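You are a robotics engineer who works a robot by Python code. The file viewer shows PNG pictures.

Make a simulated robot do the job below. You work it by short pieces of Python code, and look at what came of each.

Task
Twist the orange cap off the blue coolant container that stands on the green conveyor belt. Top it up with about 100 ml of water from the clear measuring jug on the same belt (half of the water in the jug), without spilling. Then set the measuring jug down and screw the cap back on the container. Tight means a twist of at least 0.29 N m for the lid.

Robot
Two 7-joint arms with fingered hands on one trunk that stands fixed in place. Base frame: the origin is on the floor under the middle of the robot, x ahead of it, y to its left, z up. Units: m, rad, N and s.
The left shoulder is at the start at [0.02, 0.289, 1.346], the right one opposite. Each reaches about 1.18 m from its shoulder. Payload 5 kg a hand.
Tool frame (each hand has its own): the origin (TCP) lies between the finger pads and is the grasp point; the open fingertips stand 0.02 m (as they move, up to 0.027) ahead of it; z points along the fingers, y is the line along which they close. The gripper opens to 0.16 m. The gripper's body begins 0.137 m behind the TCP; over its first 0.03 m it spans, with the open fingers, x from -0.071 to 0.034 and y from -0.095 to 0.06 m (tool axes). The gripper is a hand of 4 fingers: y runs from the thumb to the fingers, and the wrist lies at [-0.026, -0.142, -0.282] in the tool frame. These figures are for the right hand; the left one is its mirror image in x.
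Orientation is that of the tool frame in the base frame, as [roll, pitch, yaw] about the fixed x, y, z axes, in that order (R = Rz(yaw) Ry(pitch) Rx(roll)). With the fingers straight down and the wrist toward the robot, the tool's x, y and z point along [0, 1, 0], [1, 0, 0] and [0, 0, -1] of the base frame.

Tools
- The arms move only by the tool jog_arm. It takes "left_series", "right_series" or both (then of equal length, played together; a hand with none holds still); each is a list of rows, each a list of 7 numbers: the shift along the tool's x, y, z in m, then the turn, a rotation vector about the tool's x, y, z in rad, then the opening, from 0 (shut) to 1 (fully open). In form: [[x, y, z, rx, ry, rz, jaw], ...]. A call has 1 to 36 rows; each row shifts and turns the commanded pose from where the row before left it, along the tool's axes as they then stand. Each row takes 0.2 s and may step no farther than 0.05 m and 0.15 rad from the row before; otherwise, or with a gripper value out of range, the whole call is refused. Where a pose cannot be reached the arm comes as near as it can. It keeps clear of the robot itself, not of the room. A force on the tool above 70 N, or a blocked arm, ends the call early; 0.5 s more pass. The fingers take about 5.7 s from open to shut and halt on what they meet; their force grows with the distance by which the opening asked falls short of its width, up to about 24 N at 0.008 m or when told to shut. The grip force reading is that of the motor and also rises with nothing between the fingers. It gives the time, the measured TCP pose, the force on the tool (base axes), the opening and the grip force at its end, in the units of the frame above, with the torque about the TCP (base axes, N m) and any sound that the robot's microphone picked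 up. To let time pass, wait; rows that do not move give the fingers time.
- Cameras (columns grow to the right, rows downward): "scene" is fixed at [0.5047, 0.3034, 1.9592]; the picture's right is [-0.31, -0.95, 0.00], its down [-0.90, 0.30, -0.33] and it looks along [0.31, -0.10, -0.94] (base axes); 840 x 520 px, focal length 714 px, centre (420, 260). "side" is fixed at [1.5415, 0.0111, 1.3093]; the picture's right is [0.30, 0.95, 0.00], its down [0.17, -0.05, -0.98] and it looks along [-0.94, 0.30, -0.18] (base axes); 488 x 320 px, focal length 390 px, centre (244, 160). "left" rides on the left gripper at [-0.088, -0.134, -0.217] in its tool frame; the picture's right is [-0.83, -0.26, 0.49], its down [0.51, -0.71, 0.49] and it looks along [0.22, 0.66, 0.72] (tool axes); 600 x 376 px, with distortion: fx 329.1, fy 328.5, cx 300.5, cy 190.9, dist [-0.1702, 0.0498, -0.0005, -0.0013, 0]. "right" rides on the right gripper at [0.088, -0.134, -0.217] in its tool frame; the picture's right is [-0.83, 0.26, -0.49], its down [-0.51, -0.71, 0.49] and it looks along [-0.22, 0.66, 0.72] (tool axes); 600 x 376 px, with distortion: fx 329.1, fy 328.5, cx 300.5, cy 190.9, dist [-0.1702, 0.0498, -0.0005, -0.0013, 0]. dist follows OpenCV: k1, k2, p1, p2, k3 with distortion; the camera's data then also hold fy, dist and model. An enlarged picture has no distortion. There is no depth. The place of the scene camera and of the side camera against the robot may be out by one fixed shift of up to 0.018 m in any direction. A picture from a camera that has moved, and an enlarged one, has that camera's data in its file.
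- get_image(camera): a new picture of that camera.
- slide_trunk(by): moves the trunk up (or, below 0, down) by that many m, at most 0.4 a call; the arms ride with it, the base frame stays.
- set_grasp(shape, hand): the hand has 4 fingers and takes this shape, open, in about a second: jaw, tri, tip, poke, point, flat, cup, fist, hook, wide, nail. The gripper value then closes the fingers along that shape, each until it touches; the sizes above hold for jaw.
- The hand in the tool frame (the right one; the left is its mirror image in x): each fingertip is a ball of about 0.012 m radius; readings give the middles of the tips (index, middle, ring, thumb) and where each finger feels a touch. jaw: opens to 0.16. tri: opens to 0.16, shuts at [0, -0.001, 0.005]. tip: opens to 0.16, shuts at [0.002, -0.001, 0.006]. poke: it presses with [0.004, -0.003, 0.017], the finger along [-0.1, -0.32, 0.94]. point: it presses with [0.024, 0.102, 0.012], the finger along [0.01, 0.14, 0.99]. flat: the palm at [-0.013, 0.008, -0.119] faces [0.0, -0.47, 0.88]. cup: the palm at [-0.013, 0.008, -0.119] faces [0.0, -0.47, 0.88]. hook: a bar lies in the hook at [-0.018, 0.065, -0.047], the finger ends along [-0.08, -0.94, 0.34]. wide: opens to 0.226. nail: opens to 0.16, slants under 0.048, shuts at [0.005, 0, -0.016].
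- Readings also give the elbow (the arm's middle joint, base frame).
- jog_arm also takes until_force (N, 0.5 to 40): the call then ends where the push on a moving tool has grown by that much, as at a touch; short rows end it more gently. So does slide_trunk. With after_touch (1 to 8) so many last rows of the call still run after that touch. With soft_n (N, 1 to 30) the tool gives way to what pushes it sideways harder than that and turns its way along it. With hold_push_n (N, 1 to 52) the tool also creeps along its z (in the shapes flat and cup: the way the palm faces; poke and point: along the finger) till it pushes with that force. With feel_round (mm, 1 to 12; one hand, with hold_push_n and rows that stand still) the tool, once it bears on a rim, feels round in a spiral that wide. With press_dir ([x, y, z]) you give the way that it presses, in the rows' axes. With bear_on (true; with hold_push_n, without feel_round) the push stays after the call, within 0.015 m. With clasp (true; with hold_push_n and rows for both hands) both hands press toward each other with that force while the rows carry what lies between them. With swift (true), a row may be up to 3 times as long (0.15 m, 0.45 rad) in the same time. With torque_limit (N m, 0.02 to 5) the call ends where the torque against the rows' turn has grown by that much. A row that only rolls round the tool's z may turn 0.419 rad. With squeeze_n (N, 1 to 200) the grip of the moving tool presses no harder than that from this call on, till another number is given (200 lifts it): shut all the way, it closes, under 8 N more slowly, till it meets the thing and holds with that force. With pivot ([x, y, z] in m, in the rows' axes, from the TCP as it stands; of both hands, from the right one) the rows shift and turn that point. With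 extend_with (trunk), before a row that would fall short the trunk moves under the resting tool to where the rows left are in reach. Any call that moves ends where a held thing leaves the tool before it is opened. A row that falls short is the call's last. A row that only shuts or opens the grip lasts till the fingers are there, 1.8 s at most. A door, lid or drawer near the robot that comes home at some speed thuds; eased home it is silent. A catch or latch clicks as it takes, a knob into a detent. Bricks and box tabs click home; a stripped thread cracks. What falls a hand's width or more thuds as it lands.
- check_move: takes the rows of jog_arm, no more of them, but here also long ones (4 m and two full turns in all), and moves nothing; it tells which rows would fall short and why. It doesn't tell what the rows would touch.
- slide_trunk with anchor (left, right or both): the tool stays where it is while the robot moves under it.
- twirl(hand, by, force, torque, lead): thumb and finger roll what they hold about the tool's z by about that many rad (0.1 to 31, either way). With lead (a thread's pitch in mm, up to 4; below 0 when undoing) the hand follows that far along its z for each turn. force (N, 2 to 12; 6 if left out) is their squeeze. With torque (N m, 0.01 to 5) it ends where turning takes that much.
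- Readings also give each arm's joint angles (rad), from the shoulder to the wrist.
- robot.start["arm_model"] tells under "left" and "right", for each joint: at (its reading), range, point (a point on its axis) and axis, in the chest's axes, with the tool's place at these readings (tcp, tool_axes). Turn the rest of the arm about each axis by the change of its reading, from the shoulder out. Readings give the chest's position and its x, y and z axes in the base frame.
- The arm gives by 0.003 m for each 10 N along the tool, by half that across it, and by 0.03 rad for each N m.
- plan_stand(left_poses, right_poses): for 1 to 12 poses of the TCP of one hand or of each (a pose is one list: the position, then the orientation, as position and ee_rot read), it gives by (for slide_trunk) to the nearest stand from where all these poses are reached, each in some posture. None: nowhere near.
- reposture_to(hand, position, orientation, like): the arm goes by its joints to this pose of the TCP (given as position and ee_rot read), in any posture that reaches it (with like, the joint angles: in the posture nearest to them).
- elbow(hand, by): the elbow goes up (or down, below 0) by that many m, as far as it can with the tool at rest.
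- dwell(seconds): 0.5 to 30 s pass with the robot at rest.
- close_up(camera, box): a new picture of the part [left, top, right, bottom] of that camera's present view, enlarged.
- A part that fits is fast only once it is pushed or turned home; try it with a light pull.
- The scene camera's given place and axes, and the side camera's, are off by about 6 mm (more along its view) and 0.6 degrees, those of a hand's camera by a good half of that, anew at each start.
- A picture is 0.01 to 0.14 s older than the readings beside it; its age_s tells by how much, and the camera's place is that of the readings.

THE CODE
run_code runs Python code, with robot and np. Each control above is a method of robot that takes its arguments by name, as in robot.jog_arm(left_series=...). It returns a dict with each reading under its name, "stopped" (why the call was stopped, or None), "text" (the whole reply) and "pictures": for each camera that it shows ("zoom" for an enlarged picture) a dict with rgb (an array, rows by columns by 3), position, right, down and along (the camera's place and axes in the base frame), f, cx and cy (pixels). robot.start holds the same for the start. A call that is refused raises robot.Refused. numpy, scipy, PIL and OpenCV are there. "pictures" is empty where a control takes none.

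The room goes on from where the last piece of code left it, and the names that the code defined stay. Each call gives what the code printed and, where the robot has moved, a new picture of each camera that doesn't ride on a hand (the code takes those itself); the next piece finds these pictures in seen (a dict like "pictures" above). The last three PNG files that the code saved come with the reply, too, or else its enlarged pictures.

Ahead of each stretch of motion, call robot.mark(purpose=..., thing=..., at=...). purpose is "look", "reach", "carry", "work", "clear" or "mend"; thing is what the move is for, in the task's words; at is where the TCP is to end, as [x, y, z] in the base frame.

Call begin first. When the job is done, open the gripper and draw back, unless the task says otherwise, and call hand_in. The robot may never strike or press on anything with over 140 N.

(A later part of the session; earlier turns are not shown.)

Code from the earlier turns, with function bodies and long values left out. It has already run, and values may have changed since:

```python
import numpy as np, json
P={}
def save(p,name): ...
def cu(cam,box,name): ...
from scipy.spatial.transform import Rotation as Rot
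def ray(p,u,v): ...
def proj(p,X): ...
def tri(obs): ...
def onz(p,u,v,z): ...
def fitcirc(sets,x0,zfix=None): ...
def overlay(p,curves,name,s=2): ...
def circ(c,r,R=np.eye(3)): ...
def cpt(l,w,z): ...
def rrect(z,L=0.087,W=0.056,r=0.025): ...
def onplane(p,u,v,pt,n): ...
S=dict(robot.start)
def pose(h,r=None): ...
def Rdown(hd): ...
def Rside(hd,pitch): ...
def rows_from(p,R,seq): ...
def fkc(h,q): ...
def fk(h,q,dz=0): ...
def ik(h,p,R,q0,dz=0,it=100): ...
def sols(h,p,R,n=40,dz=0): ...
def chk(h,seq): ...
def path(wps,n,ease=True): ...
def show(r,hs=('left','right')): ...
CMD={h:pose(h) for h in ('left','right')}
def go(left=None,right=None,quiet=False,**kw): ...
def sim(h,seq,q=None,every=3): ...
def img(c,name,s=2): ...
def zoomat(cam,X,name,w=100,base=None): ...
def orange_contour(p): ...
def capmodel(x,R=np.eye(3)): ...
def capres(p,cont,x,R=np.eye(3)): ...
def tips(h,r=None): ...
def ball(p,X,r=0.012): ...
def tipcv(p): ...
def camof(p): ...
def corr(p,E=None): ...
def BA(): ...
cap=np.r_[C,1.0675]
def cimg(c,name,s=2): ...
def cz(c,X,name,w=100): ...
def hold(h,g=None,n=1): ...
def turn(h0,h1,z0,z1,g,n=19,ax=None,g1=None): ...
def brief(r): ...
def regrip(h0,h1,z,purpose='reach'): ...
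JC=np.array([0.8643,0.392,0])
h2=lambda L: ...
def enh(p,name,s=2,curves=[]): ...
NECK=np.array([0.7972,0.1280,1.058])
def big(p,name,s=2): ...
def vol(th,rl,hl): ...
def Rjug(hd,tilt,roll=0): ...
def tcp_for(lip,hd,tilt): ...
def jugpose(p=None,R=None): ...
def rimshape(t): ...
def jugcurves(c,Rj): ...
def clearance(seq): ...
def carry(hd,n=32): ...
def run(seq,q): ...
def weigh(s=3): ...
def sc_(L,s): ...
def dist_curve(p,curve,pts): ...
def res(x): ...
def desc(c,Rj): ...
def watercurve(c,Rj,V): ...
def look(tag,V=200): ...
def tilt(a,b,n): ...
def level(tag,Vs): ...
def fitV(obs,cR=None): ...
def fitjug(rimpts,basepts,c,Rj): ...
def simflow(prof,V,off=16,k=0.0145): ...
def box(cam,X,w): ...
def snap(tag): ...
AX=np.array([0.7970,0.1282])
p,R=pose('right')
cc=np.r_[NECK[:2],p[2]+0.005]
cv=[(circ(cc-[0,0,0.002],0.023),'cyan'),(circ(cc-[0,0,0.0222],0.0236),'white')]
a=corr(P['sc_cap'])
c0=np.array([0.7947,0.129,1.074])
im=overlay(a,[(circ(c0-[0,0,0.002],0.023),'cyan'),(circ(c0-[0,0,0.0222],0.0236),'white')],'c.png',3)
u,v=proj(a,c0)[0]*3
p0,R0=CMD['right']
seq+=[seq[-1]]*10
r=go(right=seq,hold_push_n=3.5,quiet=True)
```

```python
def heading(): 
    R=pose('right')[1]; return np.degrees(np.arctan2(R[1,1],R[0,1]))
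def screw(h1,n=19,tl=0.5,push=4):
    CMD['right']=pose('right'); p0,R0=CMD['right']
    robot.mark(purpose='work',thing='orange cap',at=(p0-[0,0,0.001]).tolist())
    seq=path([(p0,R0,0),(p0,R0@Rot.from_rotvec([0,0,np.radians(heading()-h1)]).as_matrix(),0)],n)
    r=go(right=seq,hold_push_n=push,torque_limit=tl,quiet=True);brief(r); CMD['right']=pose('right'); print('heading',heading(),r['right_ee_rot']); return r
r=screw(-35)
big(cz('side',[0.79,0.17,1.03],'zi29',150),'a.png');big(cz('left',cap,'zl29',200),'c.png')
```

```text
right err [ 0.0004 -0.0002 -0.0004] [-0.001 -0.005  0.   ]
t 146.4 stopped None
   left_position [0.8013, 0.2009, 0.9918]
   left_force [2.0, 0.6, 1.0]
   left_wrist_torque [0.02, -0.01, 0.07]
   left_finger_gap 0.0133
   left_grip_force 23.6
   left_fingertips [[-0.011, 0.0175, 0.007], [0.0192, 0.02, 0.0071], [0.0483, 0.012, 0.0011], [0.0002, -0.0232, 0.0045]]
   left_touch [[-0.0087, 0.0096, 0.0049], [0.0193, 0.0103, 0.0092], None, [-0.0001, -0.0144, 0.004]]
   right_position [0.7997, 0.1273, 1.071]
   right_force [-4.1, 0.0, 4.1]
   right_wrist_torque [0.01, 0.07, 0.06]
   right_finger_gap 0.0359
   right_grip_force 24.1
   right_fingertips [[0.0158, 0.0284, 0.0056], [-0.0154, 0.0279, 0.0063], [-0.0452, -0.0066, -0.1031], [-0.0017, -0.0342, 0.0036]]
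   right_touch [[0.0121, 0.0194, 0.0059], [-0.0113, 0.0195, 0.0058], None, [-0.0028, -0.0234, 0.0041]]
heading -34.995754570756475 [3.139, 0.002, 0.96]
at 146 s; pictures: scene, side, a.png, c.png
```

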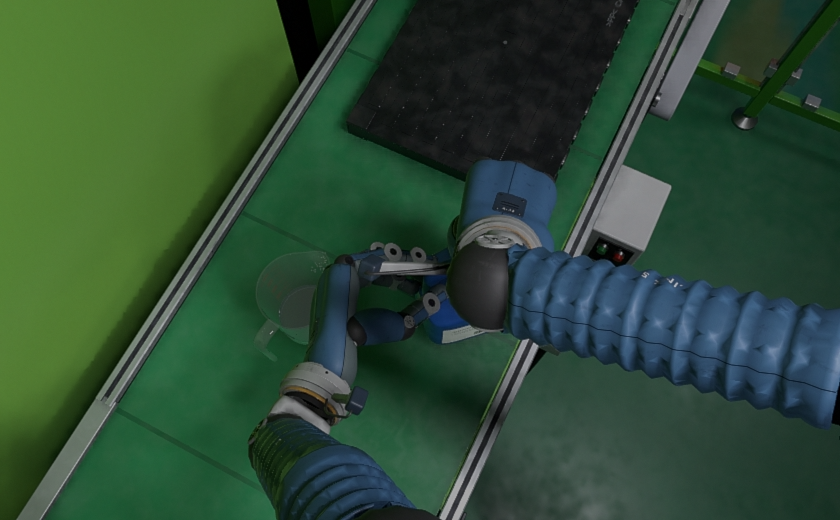

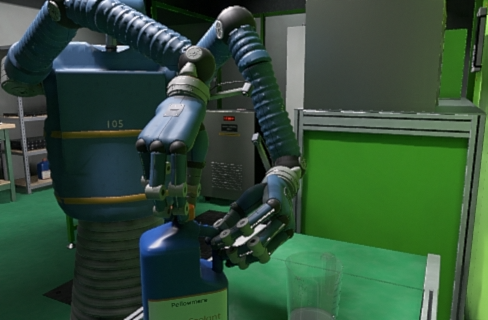

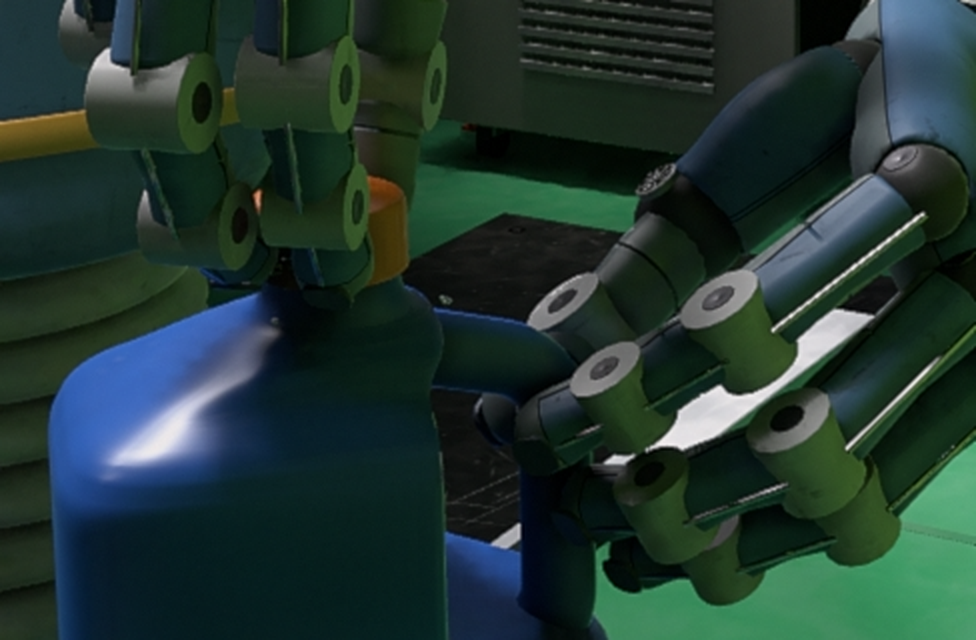

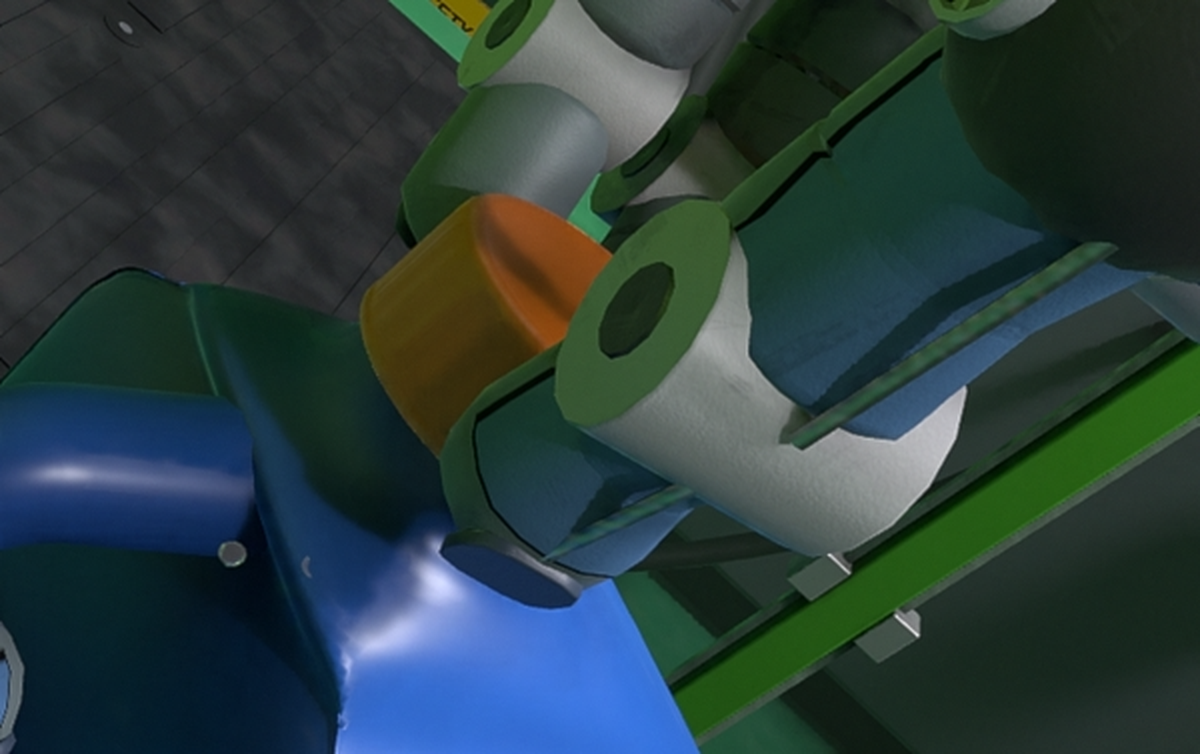

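```python
AX=CMD['right'][0][:2]+[-0.0008,0]
regrip(-35,85,CMD['right'][0][2]+0.0003)
big(cz('side',[0.795,0.128,1.07],'zi30',82),'b.png')
r=screw(-35)
big(cz('side',[0.79,0.17,1.03],'zi31',150),'a.png');big(cz('left',cap,'zl31',200),'c.png')
```

```text
right err [-0.0006  0.0012 -0.0023] [ 0.003  0.001 -0.   ]
t 155.1 stopped None
   left_position [0.8009, 0.2009, 0.9916]
   left_force [-1.4, -0.2, 1.3]
   left_mean force [-0.59, 0.08, 0.94]
   left_wrist_torque [-0.01, -0.02, 0.04]
   left_finger_gap 0.0129
   left_grip_force 23.9
   left_fingertips [[-0.011, 0.0175, 0.007], [0.0191, 0.0193, 0.0068], [0.0483, 0.012, 0.0011], [0.0002, -0.0232, 0.0045]]
   left_touch [[-0.0081, 0.0092, 0.0054], [0.0177, 0.0099, 0.0092], None, [0.0, -0.0135, 0.0041]]
   right_position [0.7983, 0.1285, 1.069]
   right_force [1.9, 0.9, 0.0]
   right_mean force [1.0, 0.76, -0.11]
   right_wrist_torque [0.09, -0.01, 0.0]
   right_finger_gap 0.035
   right_grip_force 17.1
   right_fingertips [[0.0158, 0.0268, 0.0067], [-0.0162, 0.0274, 0.0062], [-0.0452, -0.0066, -0.1031], [0.0, -0.0345, 0.0042]]
   right_touch [[0.0109, 0.0188, 0.0064], [-0.0119, 0.0189, 0.0061], None, [0.0017, -0.0257, 0.004]]
right err [ 0.0022 -0.001  -0.0016] [-0.005  0.     0.001]
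t 159.4 stopped None
   left_position [0.8009, 0.2007, 0.9916]
   left_force [1.4, 2.1, 0.2]
   left_wrist_torque [0.05, 0.02, 0.02]
   left_finger_gap 0.0129
   left_grip_force 23.5
   left_fingertips [[-0.011, 0.0175, 0.007], [0.0184, 0.0197, 0.0077], [0.0483, 0.012, 0.0011], [0.0002, -0.0232, 0.0045]]
   left_touch [[-0.0078, 0.0102, 0.0052], [0.0179, 0.0096, 0.0088], None, [-0.0006, -0.0143, 0.004]]
   right_position [0.8005, 0.1275, 1.0674]
   right_force [-2.6, -3.2, 5.5]
   right_wrist_torque [-0.04, -0.02, 0.09]
   right_finger_gap 0.0347
   right_grip_force 24.0
   right_fingertips [[0.0158, 0.0266, 0.0065], [-0.0148, 0.0267, 0.0063], [-0.0462, -0.0072, -0.1044], [-0.0011, -0.0356, 0.0041]]
   right_touch [[0.011, 0.0188, 0.0057], [-0.0125, 0.0176, 0.0056], None, [0.0005, -0.0245, 0.0041]]
heading -34.93865401842054 [3.141, 0.003, 0.961]
at 159 s; pictures: scene, side, b.png, a.png, c.png
```

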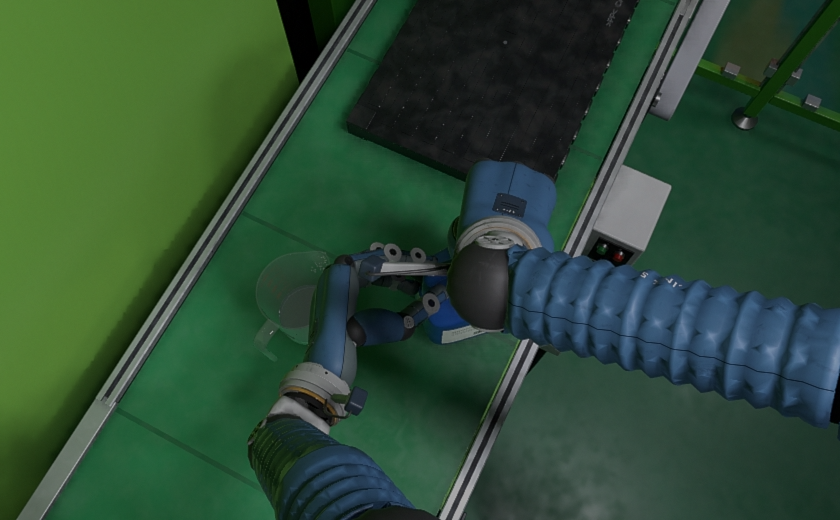

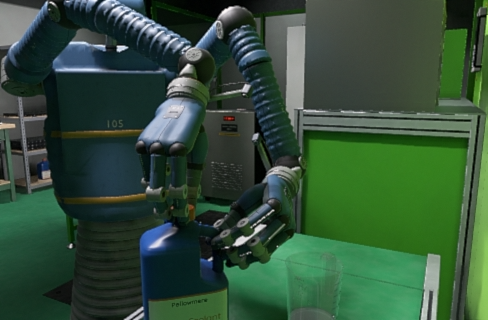

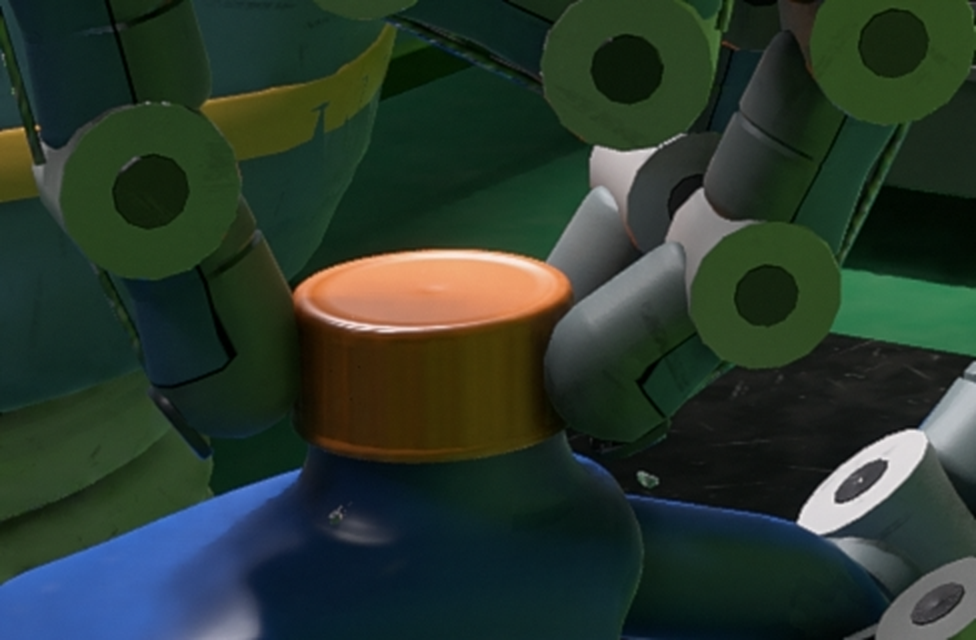

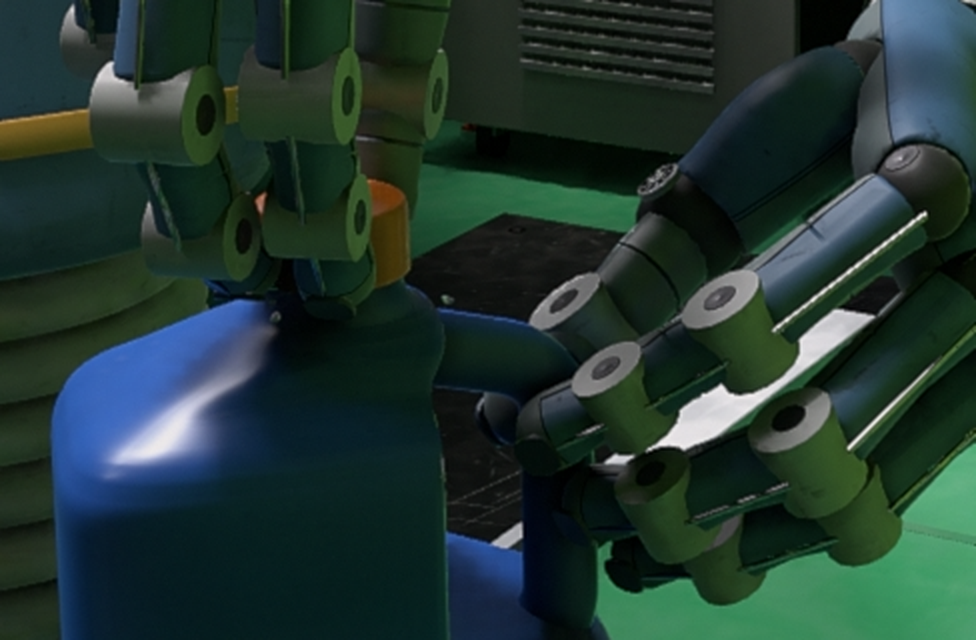

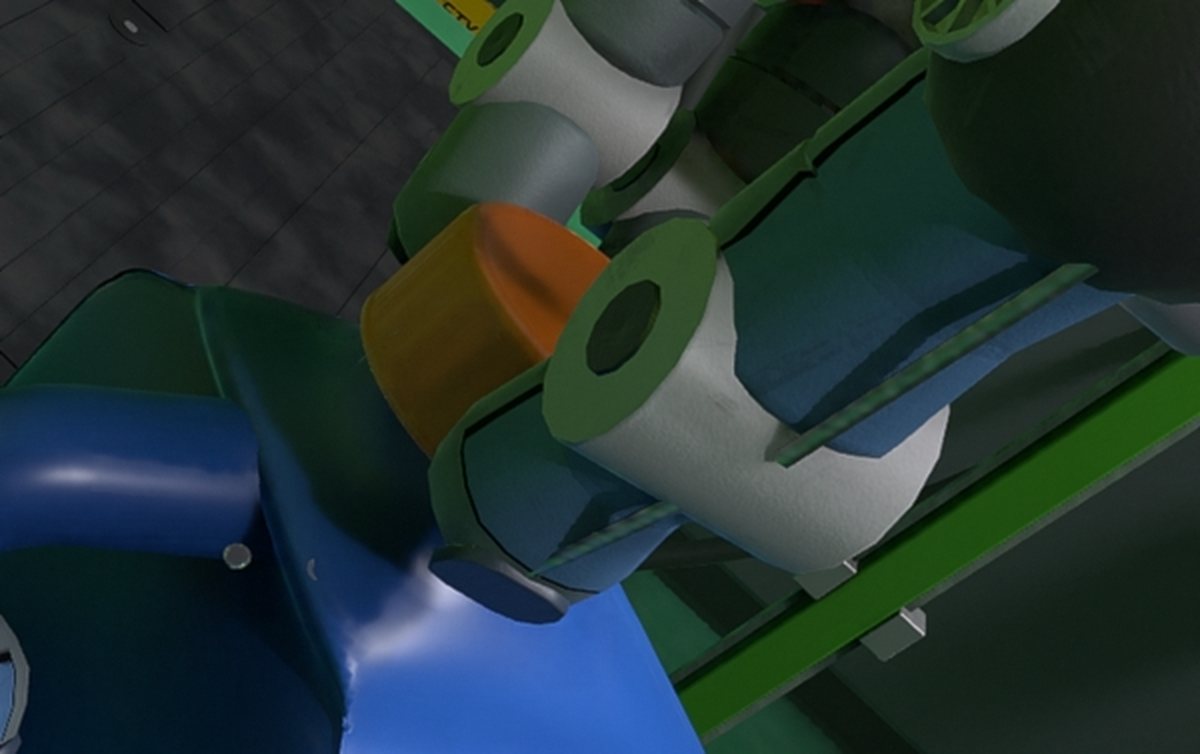

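```python
AX=CMD['right'][0][:2]+[-0.0008,-0.0012]
regrip(-35,85,CMD['right'][0][2]+0.002)
big(cz('side',[0.795,0.128,1.07],'zi32',82),'b.png')
r=screw(-35,n=36,tl=0.42,push=3); print([l for l in r['text'].split('\n') if 'sound' in l or 'stop' in l])
big(cz('side',[0.79,0.17,1.03],'zi33',150),'a.png');big(cz('left',cap,'zl33',200),'c.png')
```

```text
right err [-0.001   0.0014 -0.0039] [ 0.001  0.004 -0.004]
t 167.8 stopped None
   left_position [0.8009, 0.2006, 0.9916]
   left_force [0.2, 0.7, 0.6]
   left_mean force [0.28, 1.59, 1.01]
   left_wrist_torque [0.05, -0.05, -0.02]
   left_finger_gap 0.0136
   left_grip_force 23.6
   left_fingertips [[-0.0098, 0.0181, 0.0075], [0.0186, 0.019, 0.0063], [0.0483, 0.012, 0.0011], [0.0002, -0.0232, 0.0045]]
   left_touch [[-0.0084, 0.01, 0.0034], [0.0182, 0.0098, 0.0089], None, [0.0002, -0.0139, 0.0038]]
   right_position [0.7987, 0.1277, 1.0655]
   right_force [-0.5, 0.4, -0.1]
   right_mean force [-0.29, 0.84, 0.1]
   right_wrist_torque [0.05, -0.03, 0.03]
   right_finger_gap 0.0391
   right_grip_force 17.0
   right_fingertips [[0.0164, 0.0306, 0.0058], [-0.0158, 0.0315, 0.006], [-0.0444, -0.0085, -0.103], [-0.0002, -0.0343, 0.0034]]
   right_touch [[0.0095, 0.0229, 0.0059], [-0.0111, 0.0224, 0.0062], None, [0.0004, -0.0228, 0.0039]]
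right err [-0.0019 -0.0009  0.0004] [ 0.01  -0.006  1.435]
t 171.3 stopped stopped in row 14 (right hand): the torque grew by the amount asked; the commanded pose is now the measured one
   left_position [0.8016, 0.1986, 0.9925]
   left_force [3.4, 1.2, 1.9]
   left_wrist_torque [0.05, -0.05, -0.11]
   left_finger_gap 0.0134
   left_grip_force 24.0
   left_fingertips [[-0.0098, 0.0181, 0.0075], [0.0196, 0.0199, 0.0065], [0.0483, 0.012, 0.0011], [0.0002, -0.0232, 0.0045]]
   left_touch [[-0.0073, 0.0099, 0.0055], [0.0177, 0.0108, 0.0089], None, [0.0014, -0.0126, 0.0046]]
   right_position [0.7968, 0.1268, 1.0659]
   right_force [-0.5, 0.9, 1.5]
   right_wrist_torque [0.08, 0.03, 0.41]
   right_finger_gap 0.037
   right_grip_force 23.5
   right_fingertips [[0.0153, 0.0288, 0.0063], [-0.016, 0.03, 0.0052], [-0.0456, -0.0063, -0.1035], [-0.0027, -0.0338, 0.004]]
   right_touch [[0.0119, 0.0211, 0.0058], [-0.0124, 0.0217, 0.0056], None, [-0.0033, -0.0231, 0.0043]]
heading 47.22235210323535 [3.139, -0.007, 2.395]
['stopped in row 14 (right hand): the torque grew by the amount asked; the commanded pose is now the measured one']
at 171 s; pictures: scene, side, b.png, a.png, c.png
```

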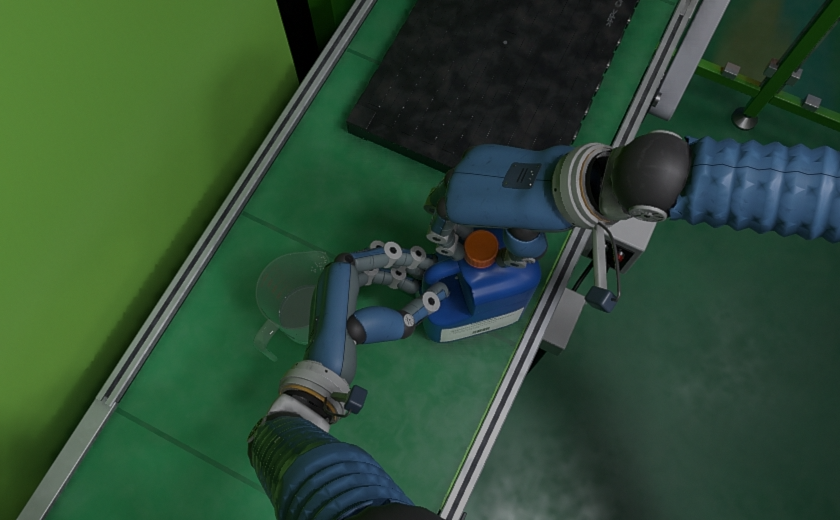

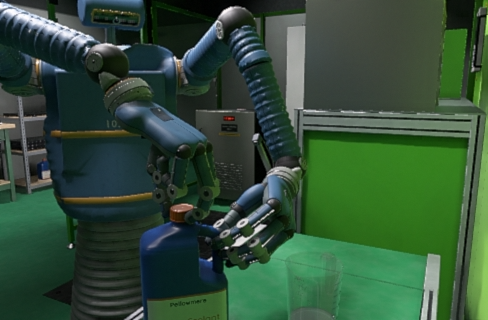

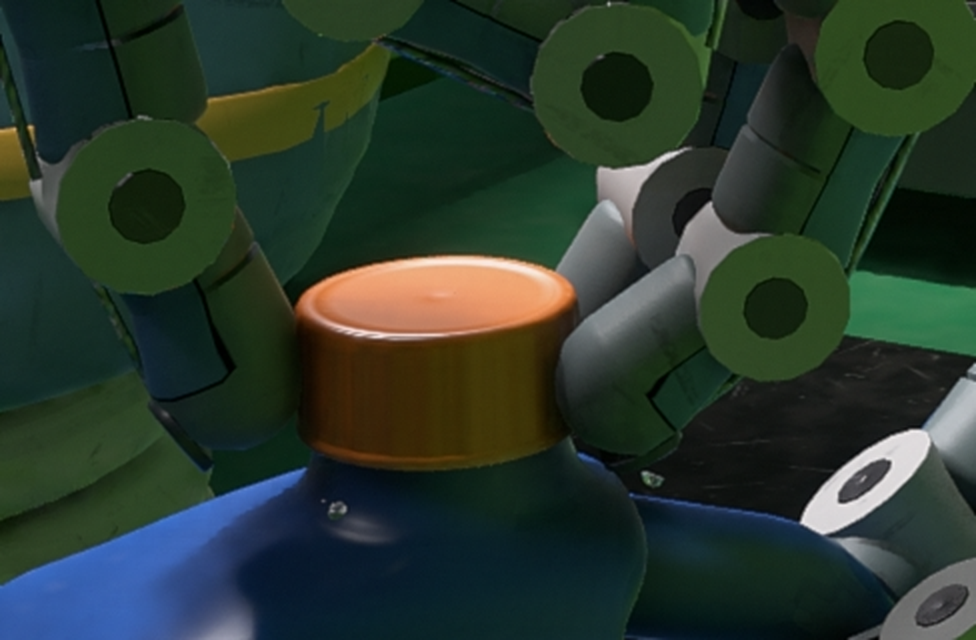

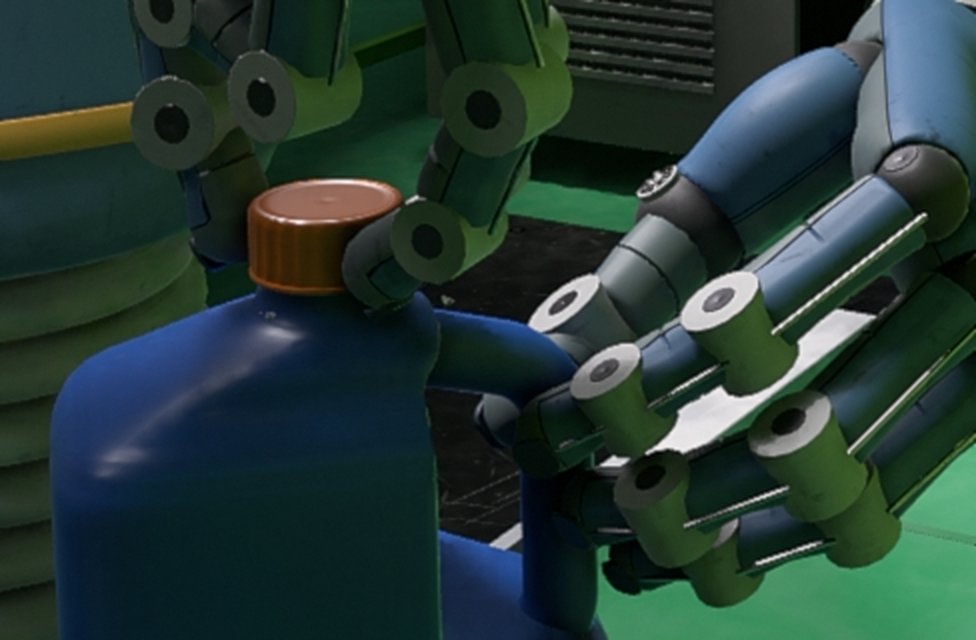

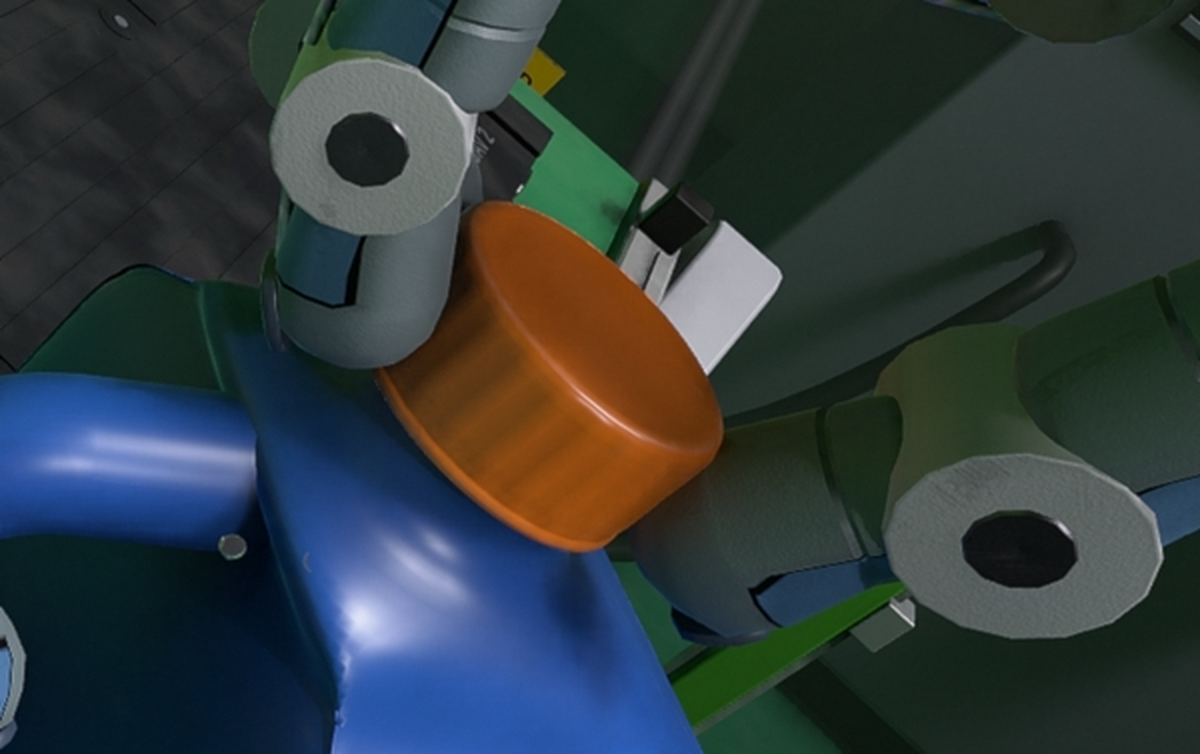

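```python
r=robot.dwell(seconds=0.5); S.update(r); print(r['right_wrist_torque'],r['right_mean force'],r['right_touch'],r['left_mean force'])
a=cz('side',[0.795,0.128,1.06],'zi34',82); b=cz('scene',cap,'zs34',140)
p,R=pose('right'); cc=np.array([0.7962,0.1272,1.074])
cv=[(circ(cc-[0,0,0.002],0.023),'cyan'),(circ(cc-[0,0,0.0222],0.0236),'white')]
overlay(a,cv,'a.png');overlay(b,cv,'b.png',1.3)
overlay(corr(P['si_cap']),[(circ(c0-[0,0,0.002],0.023),'cyan'),(circ(c0-[0,0,0.0222],0.0236),'white')],'c.png')
```

```text
[0.04, -0.02, 0.39] [-0.16, -0.1, 1.67] [[0.0123, 0.0209, 0.0062], [-0.011, 0.0217, 0.0062], None, [-0.0031, -0.0233, 0.0035]] [3.0, 1.12, -0.14]
at 172 s; pictures: scene, side, a.png, b.png, c.png
```

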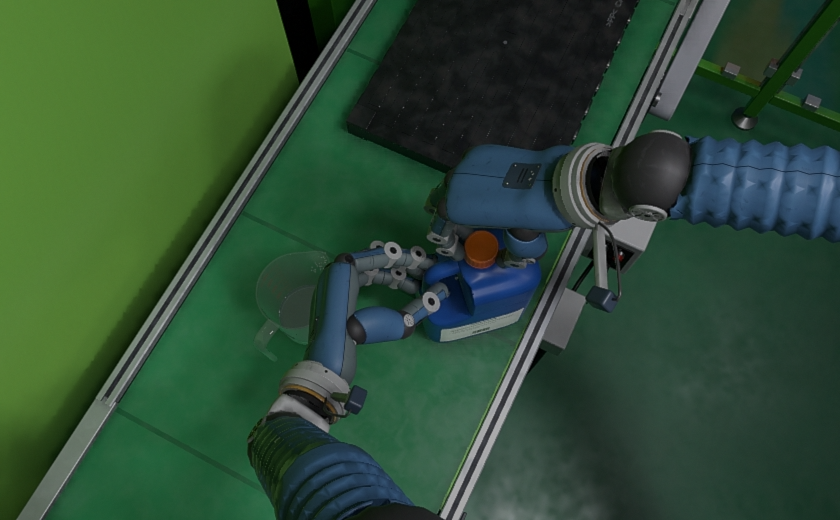

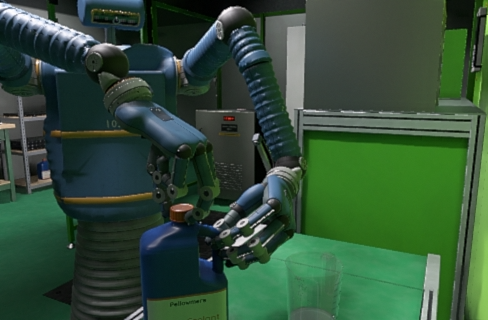

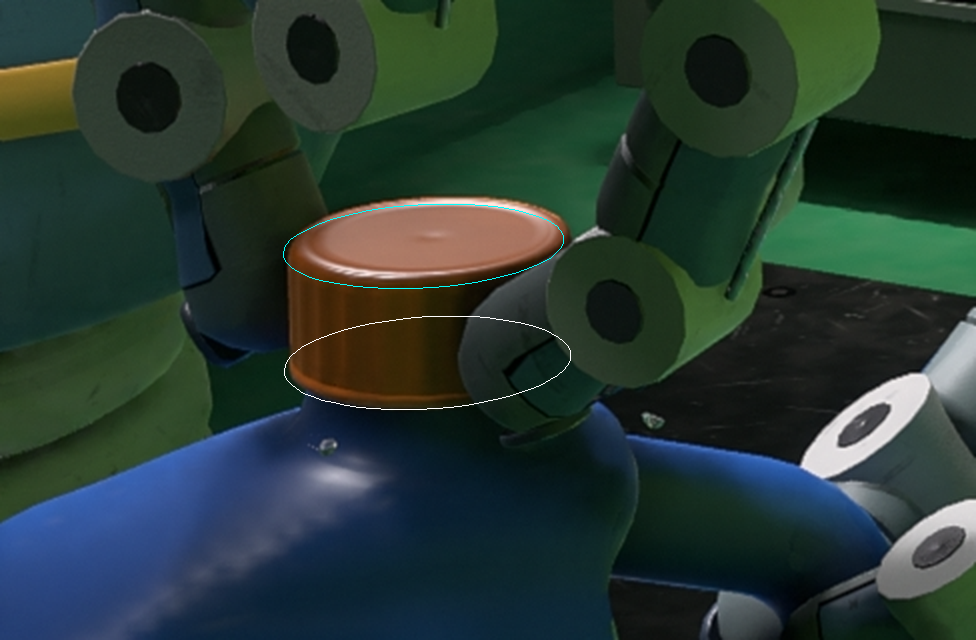

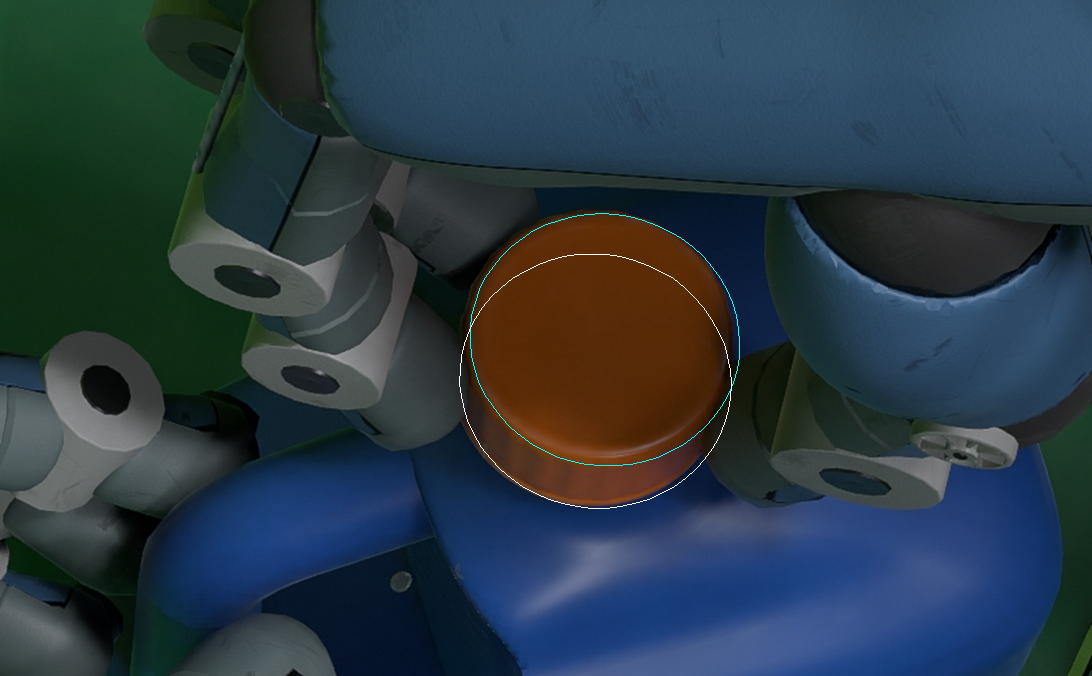

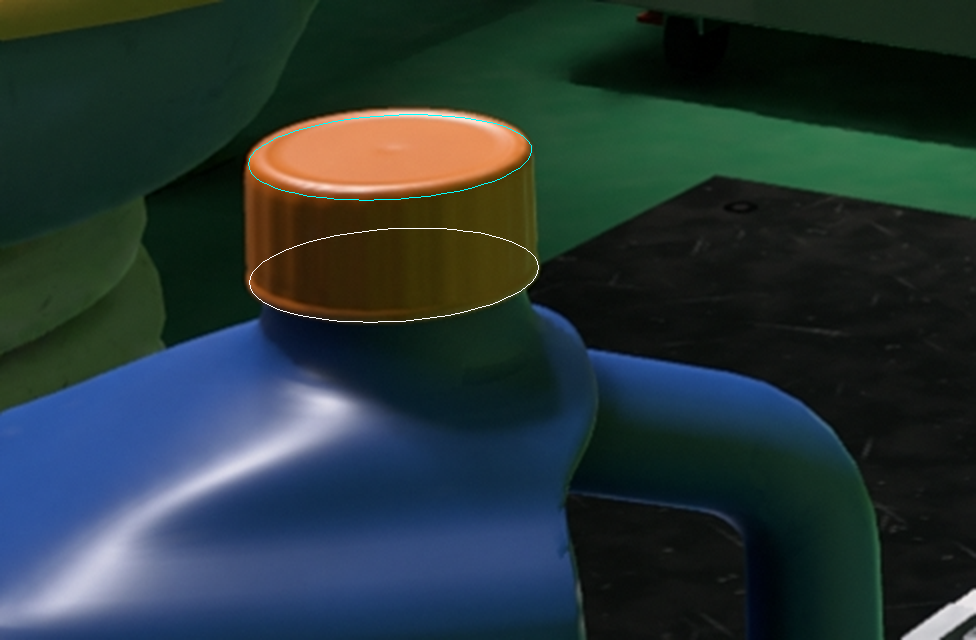

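```python
CMD['right']=pose('right'); CMD['left']=pose('left'); pr,Rr=CMD['right']; pl,Rl=CMD['left']
ER=np.array([0.76,-0.06,1.21]); EL=np.array([0.72,0.36,1.16])
Rs_=hold('right',0.4)+path([(pr,Rr,0.5),(pr+[0,-0.004,0.06],Rr,0.7),(ER,Rdown(35),1)],15)
Ls=hold('left',0.3)+path([(pl,Rl,0.4),(pl-0.07*Rl[:,2]+[0,0,0.01],Rl,0.6),(EL,Rside(-82,40),1)],15)
t=robot.check_move(left_series=rows_from(*CMD['left'],Ls),right_series=rows_from(*CMD['right'],Rs_))['text'].split('\n')[0]; print(t); assert t.startswith('every')
robot.mark(purpose='clear',thing='orange cap and coolant container',at=ER.tolist())
r=go(Ls,Rs_,quiet=True); brief(r)
big(cz('side',[0.795,0.14,1.03],'zi35',130),'a.png'); big(cz('scene',[0.81,0.25,0.9],'zs35',400),'b.png',1.4)
enh(cz('scene',JC+[0,0,.88],'zs35j',200),'c.png',1.4,[])
```

```text
every row is in reach
left err [-0.0004  0.0025  0.0008] [ 0.003  0.003 -0.   ]
right err [-0.0037  0.002   0.0011] [ 0.008 -0.003 -0.016]
t 176.4 stopped None
   left_position [0.7196, 0.3625, 1.1608]
   left_force [-0.3, 0.4, 0.5]
   left_wrist_torque [0.0, -0.03, -0.02]
   left_finger_gap 0.1513
   left_grip_force 0.1
   left_fingertips [[-0.0115, 0.0896, 0.0061], [0.0198, 0.0922, 0.0059], [0.0492, 0.0928, -0.0001], [0.0, -0.0936, 0.0026]]
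   right_position [0.7563, -0.058, 1.2111]
   right_force [-0.2, -1.0, 0.7]
   right_wrist_torque [0.01, 0.01, 0.03]
   right_finger_gap 0.1553
   right_grip_force 0.1
   right_fingertips [[0.0145, 0.0917, 0.0062], [-0.015, 0.0916, 0.0059], [-0.0448, -0.0109, -0.0868], [0.0005, -0.0926, 0.0032]]
at 178 s; pictures: scene, side, a.png, b.png, c.png
```

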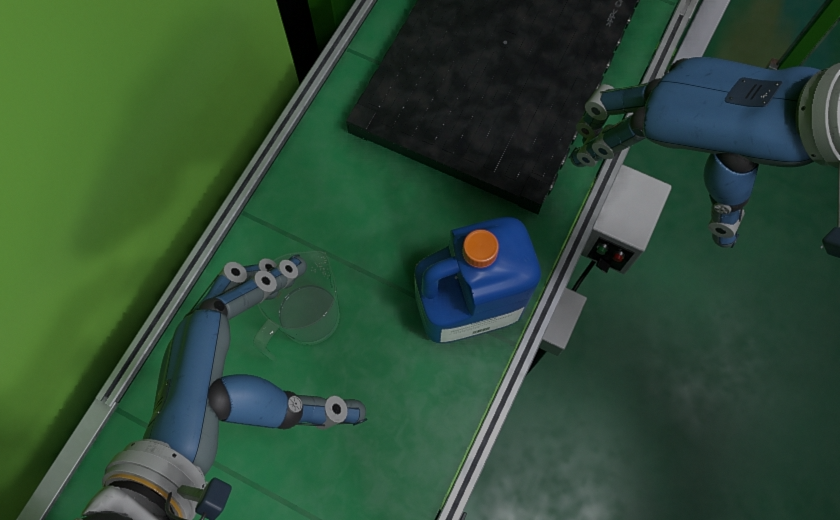

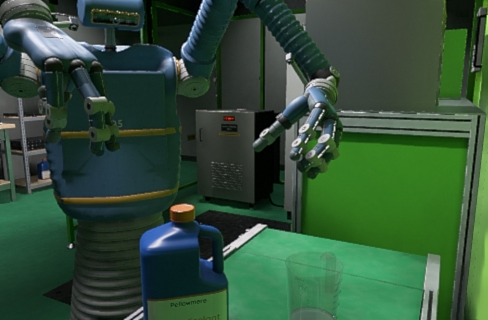

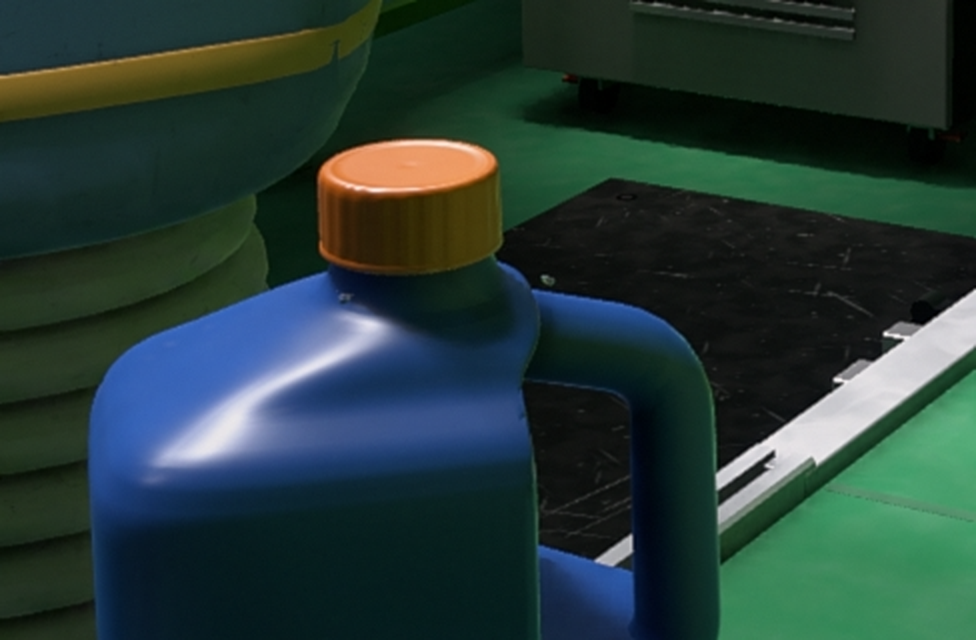

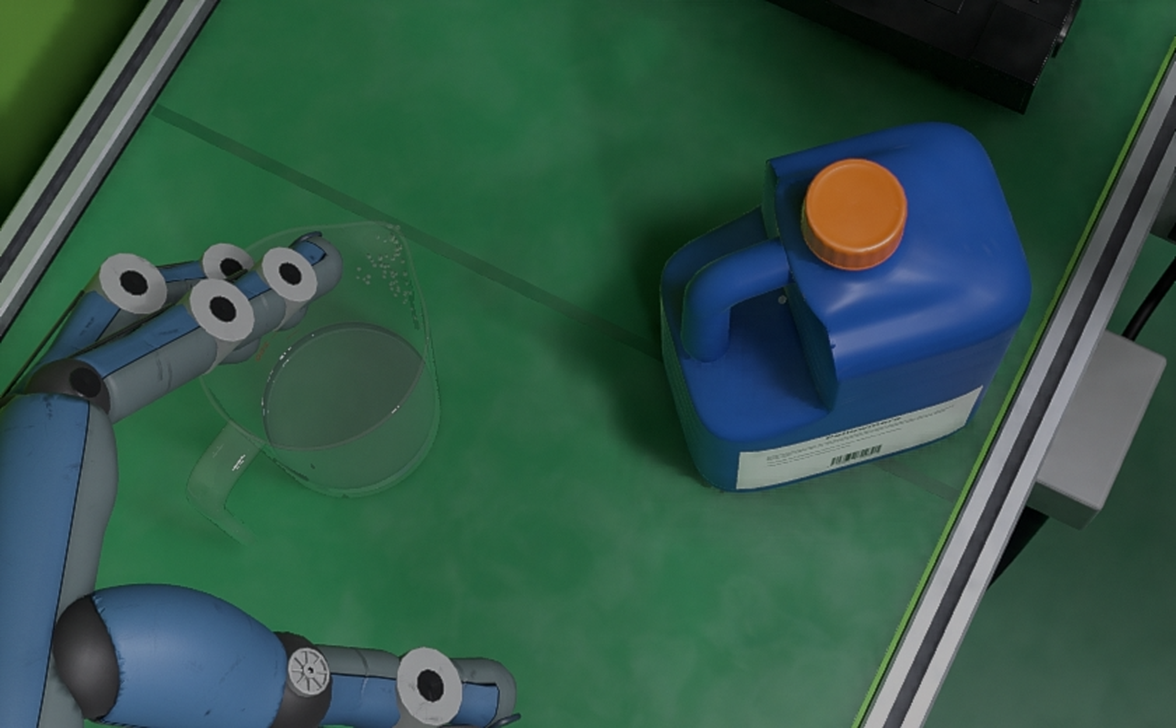

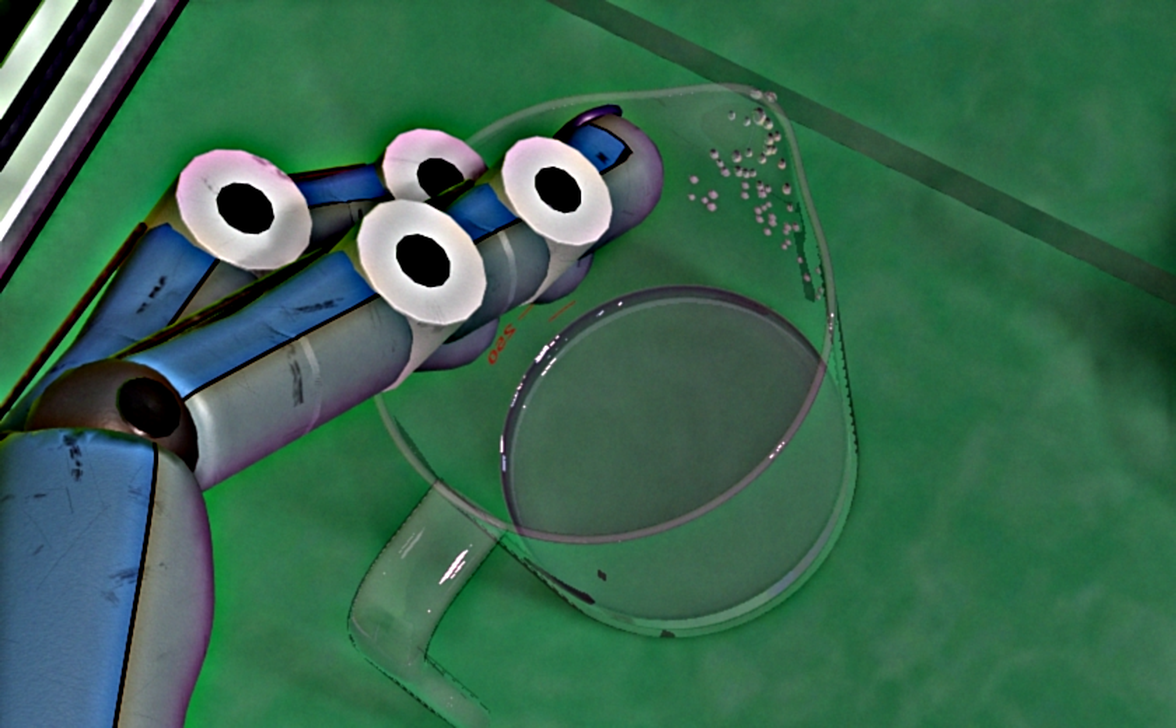

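Request:
hand_in()

```text
Handed in.
```

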